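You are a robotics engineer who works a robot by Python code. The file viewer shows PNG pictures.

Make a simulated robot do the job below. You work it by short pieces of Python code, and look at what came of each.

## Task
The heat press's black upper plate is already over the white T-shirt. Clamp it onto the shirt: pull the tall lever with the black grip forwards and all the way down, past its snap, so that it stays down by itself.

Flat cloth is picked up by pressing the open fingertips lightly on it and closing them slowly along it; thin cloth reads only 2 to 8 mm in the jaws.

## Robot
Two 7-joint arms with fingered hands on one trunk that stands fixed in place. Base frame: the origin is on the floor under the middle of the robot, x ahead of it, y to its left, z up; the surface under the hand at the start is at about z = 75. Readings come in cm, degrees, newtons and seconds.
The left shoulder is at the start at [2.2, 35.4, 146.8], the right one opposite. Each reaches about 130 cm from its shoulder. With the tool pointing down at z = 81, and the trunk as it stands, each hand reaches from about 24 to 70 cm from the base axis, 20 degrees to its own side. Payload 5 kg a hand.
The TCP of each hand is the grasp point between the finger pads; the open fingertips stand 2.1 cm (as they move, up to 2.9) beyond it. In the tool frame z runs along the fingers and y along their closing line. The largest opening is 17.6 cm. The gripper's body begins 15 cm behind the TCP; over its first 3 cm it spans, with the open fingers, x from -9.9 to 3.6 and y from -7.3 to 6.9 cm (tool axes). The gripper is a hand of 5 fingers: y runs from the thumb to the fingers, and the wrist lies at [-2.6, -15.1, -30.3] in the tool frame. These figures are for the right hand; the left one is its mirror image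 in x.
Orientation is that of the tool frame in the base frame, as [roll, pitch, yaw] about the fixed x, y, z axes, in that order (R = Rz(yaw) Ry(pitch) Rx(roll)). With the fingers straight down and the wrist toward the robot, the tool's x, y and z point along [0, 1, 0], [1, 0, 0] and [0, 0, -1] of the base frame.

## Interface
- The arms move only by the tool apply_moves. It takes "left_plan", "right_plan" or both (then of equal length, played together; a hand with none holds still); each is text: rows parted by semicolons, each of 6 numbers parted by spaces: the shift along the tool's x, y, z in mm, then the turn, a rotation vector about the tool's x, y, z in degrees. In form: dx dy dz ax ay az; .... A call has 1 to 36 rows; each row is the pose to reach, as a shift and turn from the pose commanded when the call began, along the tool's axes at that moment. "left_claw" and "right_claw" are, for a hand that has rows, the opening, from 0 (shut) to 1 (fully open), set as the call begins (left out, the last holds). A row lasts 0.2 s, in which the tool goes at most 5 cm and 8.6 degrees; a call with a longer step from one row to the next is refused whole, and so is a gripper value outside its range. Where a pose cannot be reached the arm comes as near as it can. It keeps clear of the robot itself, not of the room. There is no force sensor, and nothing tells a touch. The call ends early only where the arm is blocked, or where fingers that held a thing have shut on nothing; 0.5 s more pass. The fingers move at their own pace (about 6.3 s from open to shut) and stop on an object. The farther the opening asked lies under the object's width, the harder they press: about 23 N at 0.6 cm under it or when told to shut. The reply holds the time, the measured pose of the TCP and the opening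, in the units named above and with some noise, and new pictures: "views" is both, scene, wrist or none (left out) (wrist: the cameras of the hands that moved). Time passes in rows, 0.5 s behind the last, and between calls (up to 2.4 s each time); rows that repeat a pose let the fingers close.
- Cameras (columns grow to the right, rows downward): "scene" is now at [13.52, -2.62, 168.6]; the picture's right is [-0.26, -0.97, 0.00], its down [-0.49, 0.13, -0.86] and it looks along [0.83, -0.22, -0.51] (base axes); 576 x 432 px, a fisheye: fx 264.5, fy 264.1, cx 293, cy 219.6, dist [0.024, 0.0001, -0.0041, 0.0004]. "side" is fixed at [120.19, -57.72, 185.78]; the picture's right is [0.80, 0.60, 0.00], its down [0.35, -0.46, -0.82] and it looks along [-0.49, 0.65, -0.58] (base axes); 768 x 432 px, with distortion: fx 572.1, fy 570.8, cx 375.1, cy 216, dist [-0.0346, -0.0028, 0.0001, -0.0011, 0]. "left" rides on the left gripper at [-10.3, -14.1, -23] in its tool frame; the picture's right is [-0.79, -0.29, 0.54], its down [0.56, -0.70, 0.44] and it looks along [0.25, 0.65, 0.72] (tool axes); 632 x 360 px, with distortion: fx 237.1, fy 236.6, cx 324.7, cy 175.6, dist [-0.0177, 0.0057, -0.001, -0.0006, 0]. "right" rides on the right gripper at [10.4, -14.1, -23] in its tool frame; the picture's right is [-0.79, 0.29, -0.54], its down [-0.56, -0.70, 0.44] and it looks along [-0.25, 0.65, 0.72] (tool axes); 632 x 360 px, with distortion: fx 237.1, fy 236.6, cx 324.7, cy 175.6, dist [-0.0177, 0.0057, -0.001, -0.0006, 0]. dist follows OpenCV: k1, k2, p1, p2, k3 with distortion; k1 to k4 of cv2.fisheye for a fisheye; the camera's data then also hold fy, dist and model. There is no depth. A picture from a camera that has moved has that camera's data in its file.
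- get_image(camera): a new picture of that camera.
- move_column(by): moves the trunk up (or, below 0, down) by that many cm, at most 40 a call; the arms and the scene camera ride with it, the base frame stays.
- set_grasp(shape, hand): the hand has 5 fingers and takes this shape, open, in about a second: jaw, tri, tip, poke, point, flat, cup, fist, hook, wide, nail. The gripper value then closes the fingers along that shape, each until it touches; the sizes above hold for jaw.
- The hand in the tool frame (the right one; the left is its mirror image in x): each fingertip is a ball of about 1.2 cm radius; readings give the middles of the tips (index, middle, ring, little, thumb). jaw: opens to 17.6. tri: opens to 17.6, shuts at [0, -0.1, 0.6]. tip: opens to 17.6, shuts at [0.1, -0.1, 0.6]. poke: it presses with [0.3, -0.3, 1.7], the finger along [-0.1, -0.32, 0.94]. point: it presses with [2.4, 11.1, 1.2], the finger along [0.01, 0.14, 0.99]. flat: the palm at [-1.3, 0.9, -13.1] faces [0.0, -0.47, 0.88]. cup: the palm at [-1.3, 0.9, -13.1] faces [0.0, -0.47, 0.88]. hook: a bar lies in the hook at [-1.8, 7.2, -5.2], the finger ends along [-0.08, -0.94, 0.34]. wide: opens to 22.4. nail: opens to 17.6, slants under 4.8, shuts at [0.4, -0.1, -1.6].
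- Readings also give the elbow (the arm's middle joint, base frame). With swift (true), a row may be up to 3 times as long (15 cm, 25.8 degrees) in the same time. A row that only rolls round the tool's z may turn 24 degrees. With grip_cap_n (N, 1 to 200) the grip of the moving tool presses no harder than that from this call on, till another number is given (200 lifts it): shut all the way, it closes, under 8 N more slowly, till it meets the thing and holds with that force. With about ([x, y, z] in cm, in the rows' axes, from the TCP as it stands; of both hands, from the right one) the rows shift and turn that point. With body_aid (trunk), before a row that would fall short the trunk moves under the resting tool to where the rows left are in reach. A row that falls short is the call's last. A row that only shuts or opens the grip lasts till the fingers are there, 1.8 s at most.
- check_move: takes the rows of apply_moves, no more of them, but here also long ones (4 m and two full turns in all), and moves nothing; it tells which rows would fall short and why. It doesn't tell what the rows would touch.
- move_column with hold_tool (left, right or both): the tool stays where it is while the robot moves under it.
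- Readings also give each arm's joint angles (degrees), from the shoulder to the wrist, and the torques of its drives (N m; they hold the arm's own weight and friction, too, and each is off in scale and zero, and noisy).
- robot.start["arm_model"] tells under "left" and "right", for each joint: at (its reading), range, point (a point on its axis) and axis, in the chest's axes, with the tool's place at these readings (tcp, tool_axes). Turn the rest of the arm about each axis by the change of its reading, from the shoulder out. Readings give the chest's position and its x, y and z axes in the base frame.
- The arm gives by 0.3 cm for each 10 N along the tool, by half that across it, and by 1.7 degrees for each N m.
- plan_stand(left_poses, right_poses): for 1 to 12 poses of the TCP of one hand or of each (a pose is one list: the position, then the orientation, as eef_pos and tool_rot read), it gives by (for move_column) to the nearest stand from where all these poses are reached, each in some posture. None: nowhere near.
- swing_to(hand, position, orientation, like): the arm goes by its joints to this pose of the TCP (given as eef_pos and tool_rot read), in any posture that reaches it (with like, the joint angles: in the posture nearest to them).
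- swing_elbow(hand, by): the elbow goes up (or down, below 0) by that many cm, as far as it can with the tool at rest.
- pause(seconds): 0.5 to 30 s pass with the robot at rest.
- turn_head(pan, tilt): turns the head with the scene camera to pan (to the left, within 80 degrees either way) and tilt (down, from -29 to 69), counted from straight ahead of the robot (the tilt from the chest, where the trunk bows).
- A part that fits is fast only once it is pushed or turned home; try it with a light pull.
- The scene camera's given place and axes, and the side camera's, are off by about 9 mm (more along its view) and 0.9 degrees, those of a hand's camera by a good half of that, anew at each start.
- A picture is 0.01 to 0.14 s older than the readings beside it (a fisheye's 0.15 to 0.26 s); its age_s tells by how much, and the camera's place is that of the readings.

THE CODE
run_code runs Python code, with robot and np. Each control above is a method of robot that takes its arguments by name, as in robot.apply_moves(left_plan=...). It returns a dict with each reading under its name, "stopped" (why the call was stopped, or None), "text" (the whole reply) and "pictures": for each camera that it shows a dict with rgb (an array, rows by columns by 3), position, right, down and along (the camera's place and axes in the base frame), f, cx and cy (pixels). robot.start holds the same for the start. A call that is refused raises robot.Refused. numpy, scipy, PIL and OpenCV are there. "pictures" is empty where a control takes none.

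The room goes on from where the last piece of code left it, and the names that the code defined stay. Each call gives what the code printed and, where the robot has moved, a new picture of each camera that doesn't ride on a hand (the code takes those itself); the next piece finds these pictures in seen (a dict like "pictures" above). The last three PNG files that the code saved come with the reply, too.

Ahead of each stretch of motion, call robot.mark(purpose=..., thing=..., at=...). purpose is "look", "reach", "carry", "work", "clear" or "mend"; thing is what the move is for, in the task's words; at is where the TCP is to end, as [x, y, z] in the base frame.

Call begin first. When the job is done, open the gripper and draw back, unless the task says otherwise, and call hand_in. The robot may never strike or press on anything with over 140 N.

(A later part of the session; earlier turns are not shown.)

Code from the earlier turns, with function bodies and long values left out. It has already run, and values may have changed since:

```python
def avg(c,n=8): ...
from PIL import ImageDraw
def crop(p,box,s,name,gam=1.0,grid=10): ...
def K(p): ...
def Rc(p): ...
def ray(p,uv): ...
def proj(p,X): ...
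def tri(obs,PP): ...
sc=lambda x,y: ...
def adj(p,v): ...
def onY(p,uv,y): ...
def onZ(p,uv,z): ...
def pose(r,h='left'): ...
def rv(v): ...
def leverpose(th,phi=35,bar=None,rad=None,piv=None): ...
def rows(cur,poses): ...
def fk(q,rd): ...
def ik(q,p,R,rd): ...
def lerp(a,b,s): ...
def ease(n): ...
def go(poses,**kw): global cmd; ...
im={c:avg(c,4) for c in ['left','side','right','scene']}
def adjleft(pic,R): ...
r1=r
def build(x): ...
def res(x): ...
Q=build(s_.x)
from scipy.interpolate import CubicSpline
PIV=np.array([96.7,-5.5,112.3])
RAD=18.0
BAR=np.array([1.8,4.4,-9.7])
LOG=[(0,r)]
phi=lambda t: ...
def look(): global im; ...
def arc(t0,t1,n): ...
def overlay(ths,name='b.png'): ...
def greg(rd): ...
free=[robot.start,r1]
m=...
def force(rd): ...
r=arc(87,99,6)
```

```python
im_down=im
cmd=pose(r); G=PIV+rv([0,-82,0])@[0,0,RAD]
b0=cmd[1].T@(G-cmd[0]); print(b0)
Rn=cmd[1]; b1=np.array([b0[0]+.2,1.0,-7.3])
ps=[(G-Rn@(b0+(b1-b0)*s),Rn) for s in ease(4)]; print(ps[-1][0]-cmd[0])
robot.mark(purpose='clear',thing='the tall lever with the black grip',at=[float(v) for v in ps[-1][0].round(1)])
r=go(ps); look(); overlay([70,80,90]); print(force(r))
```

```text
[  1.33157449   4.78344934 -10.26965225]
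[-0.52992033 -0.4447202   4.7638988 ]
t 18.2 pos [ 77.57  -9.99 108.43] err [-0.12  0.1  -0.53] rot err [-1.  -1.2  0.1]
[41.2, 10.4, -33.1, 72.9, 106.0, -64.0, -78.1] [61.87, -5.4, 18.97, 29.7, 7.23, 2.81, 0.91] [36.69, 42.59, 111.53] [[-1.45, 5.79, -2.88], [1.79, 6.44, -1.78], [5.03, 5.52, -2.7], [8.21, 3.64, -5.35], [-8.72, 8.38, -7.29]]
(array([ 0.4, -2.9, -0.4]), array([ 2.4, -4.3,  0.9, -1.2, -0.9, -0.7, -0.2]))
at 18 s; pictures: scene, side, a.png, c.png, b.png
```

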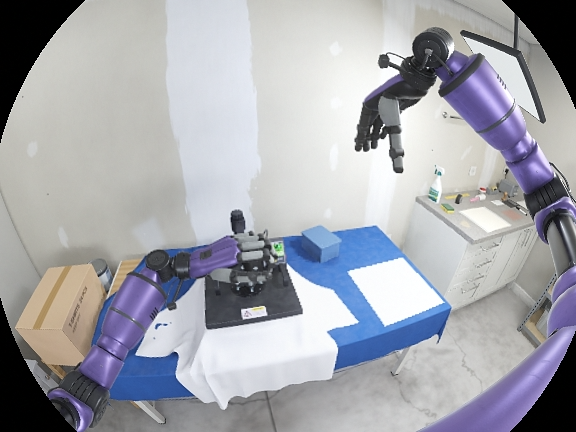

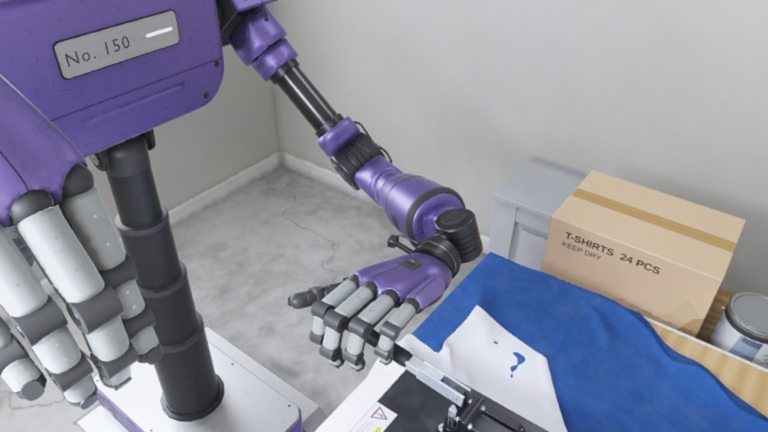

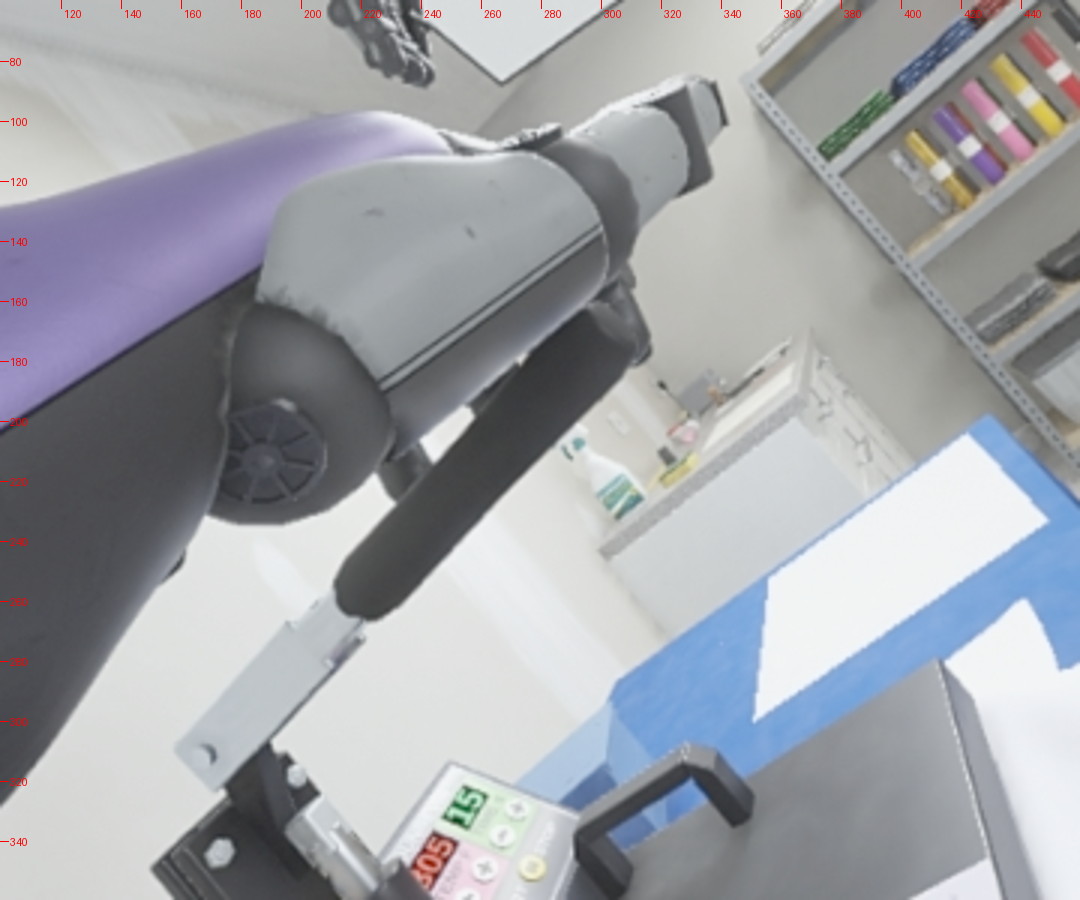

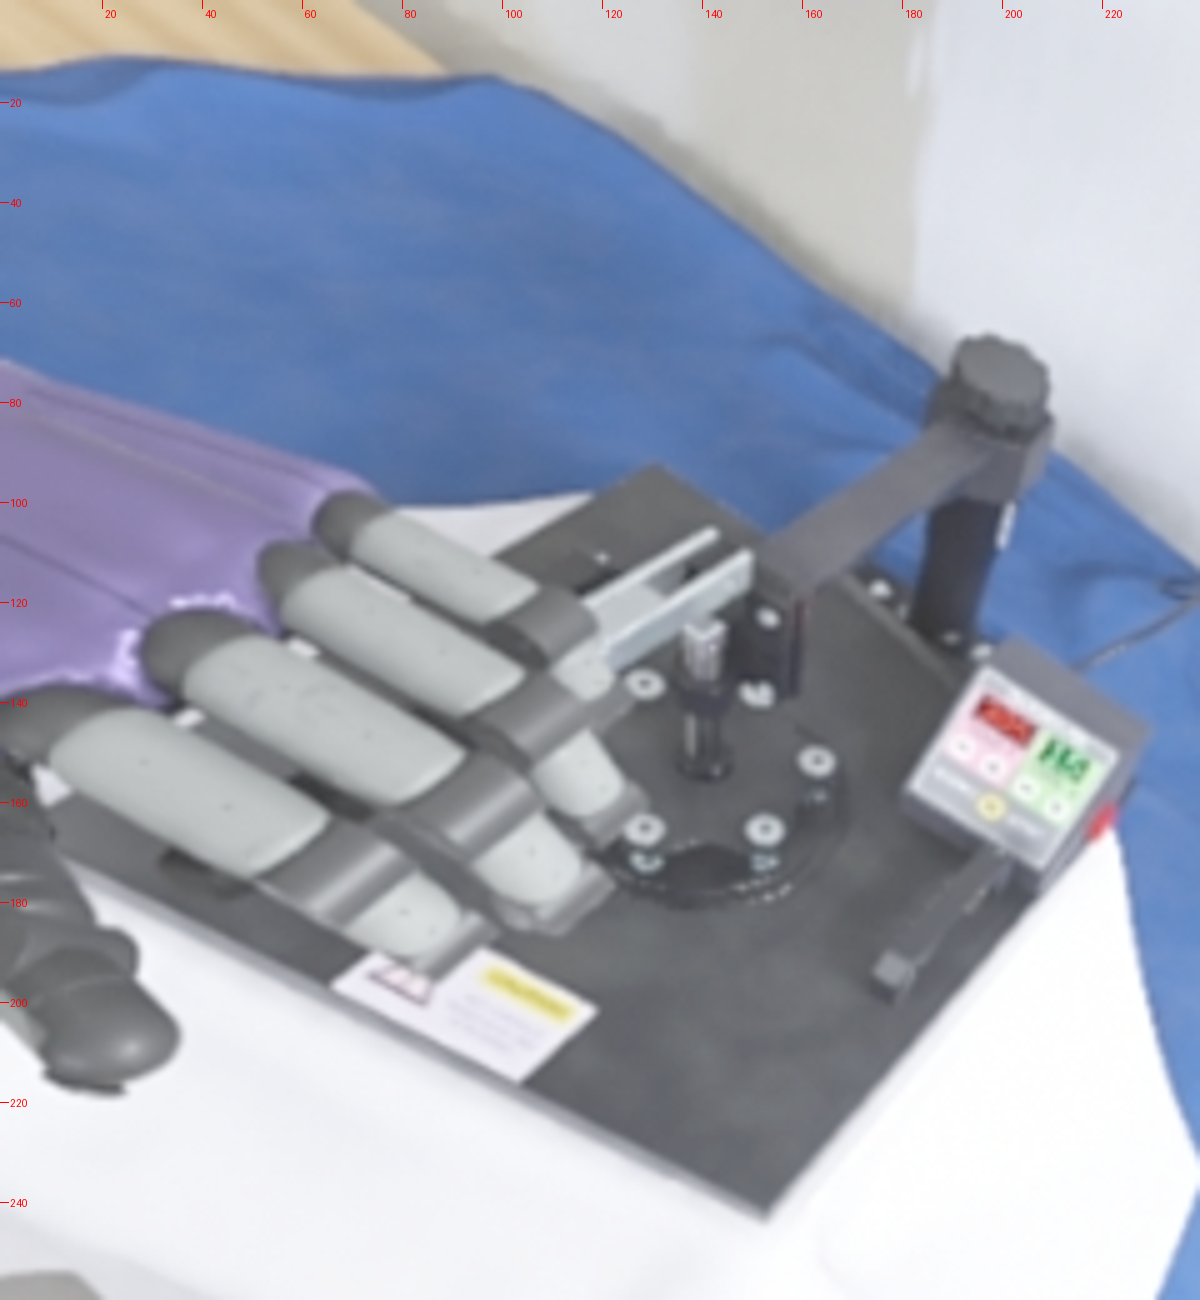

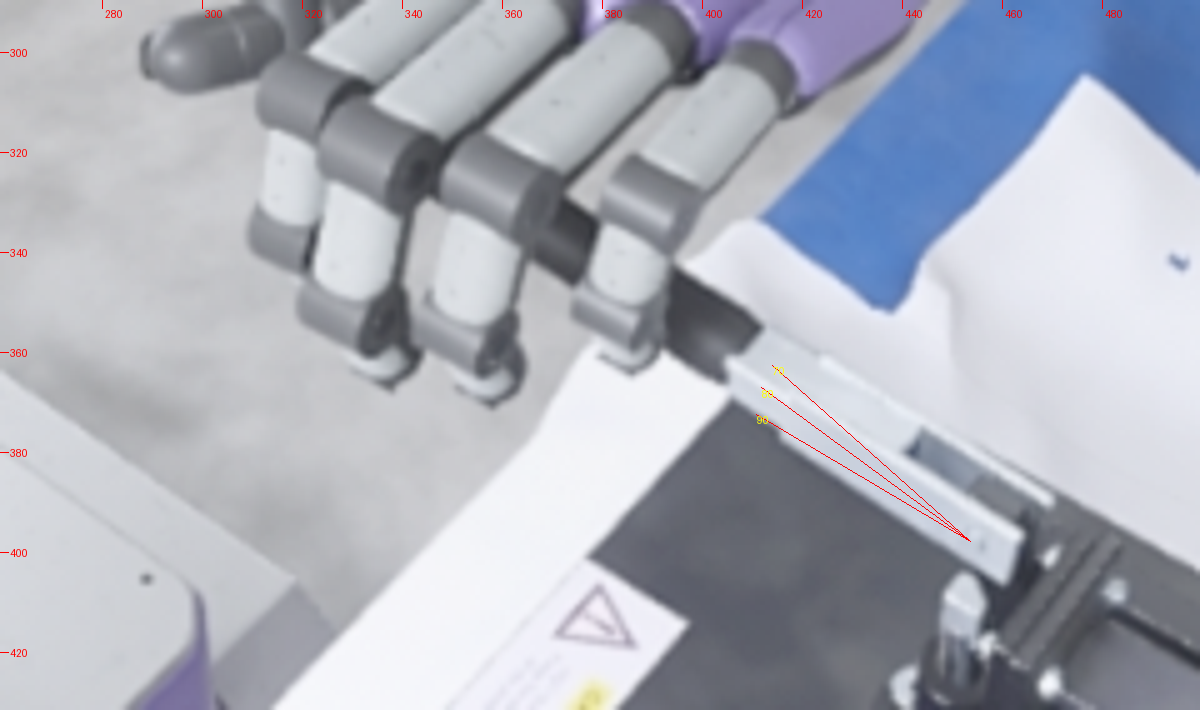

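```python
p0,R0=cmd
cs=CubicSpline([0,.25,.6,1],[[0,0,0],[-.5,0,6.5],[-4,4,14],[-11,14,20]])
ps=[(p0+cs(s),rv([0,15*s*s,0])@R0) for s in ease(10)]
c=robot.check_move(left_plan=rows(cmd,ps))['text']; print(c)
if 'every row' in c:
    robot.mark(purpose='clear',thing='the tall lever with the black grip',at=[float(v) for v in ps[-1][0].round(1)])
    r=go(ps,left_claw=1.0); look(); overlay([70,80,90]); crop(im['scene'],(180,190,330,350),6,'a.png',.8,20)
```

```text
every row is in reach
left fingertips at the last pose, as now bent (base frame): [[65.7, 2.6, 134.4], [68.8, 1.3, 133.6], [72.0, 2.6, 132.9], [75.3, 5.7, 132.8], [59.4, 4.2, 140.4]]
t 21.3 pos [ 66.19   4.47 127.84] err [-0.5   0.56 -1.12] rot err [-1.  -1.1  0.2]
[41.1, 28.2, -26.9, 100.4, 113.0, -65.8, -41.9] [56.31, 5.03, 25.44, 20.38, 5.85, 5.08, 0.43] [33.94, 57.8, 114.92] [[-1.45, 5.79, -2.88], [1.79, 6.44, -1.78], [5.03, 5.52, -2.7], [8.21, 3.64, -5.35], [-8.72, 8.38, -7.29]]
at 21 s; pictures: scene, side, c.png, b.png, a.png
```

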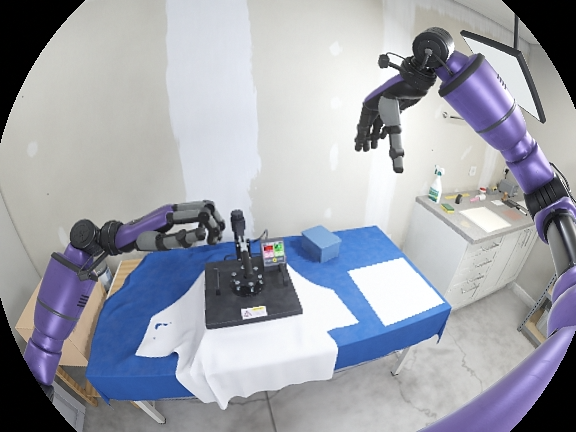

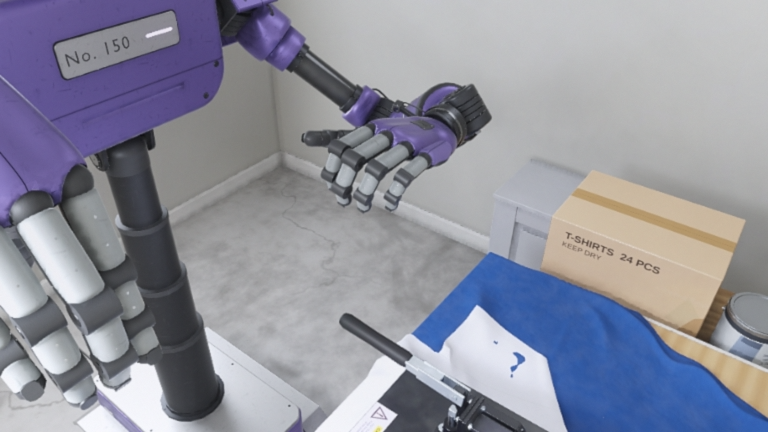

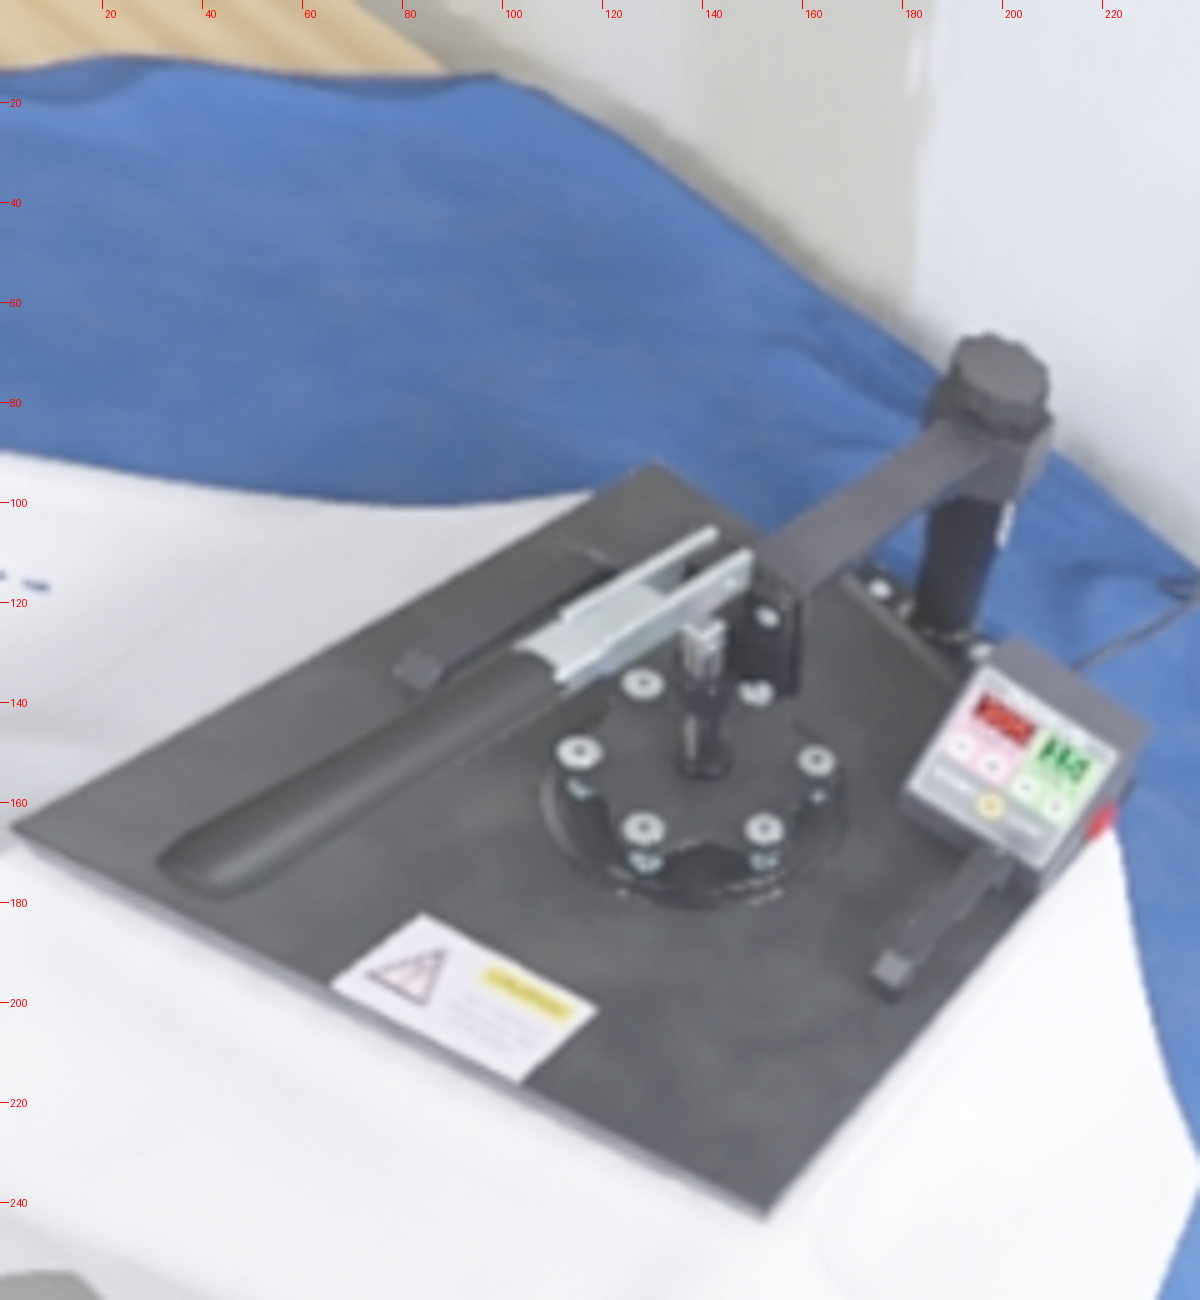

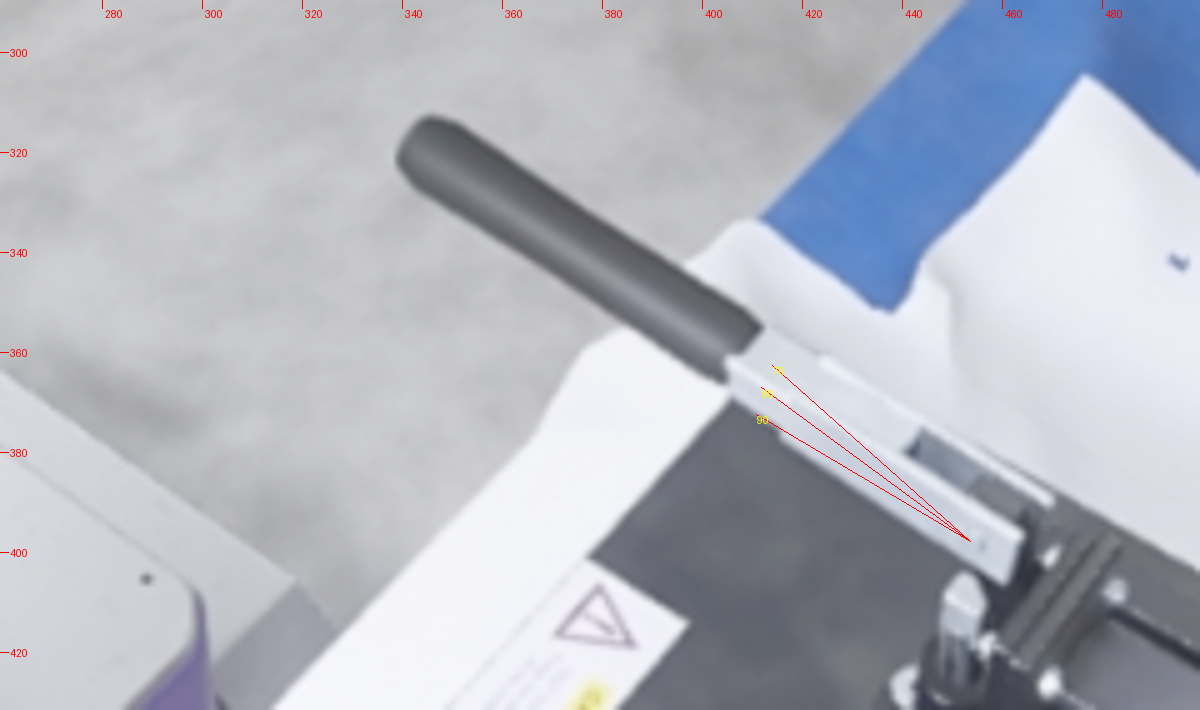

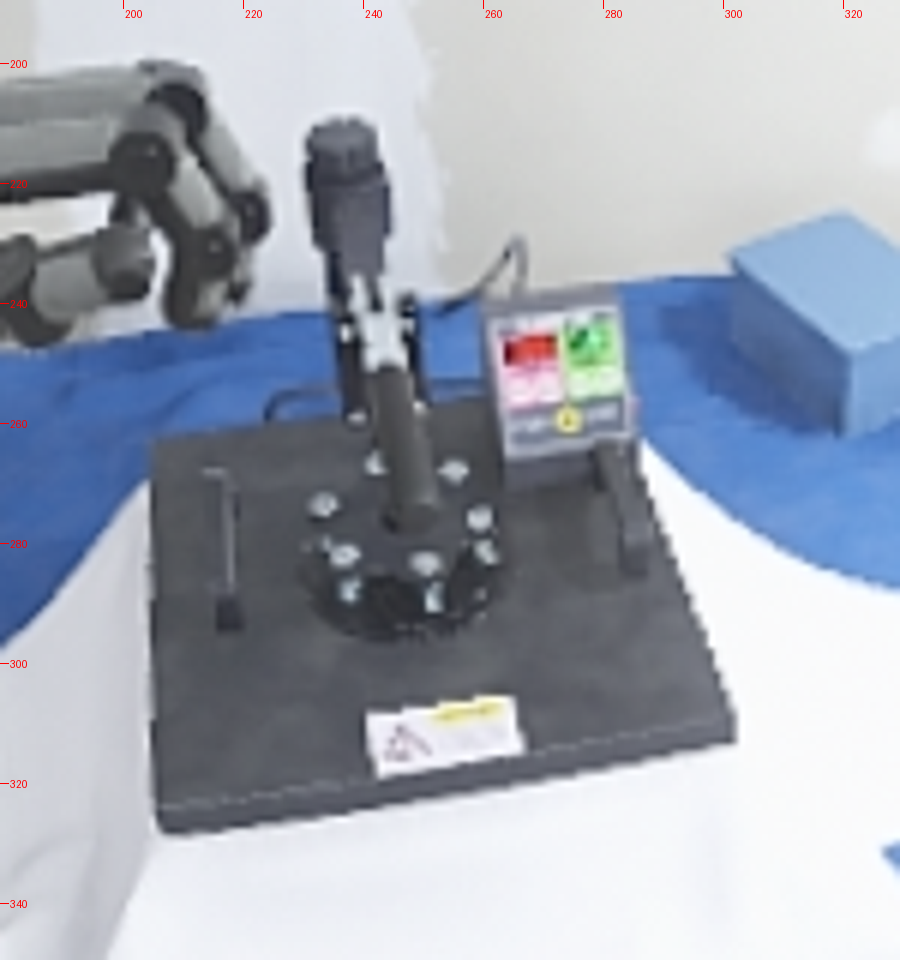

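Request:
hand_in()

```text
Handed in.
```

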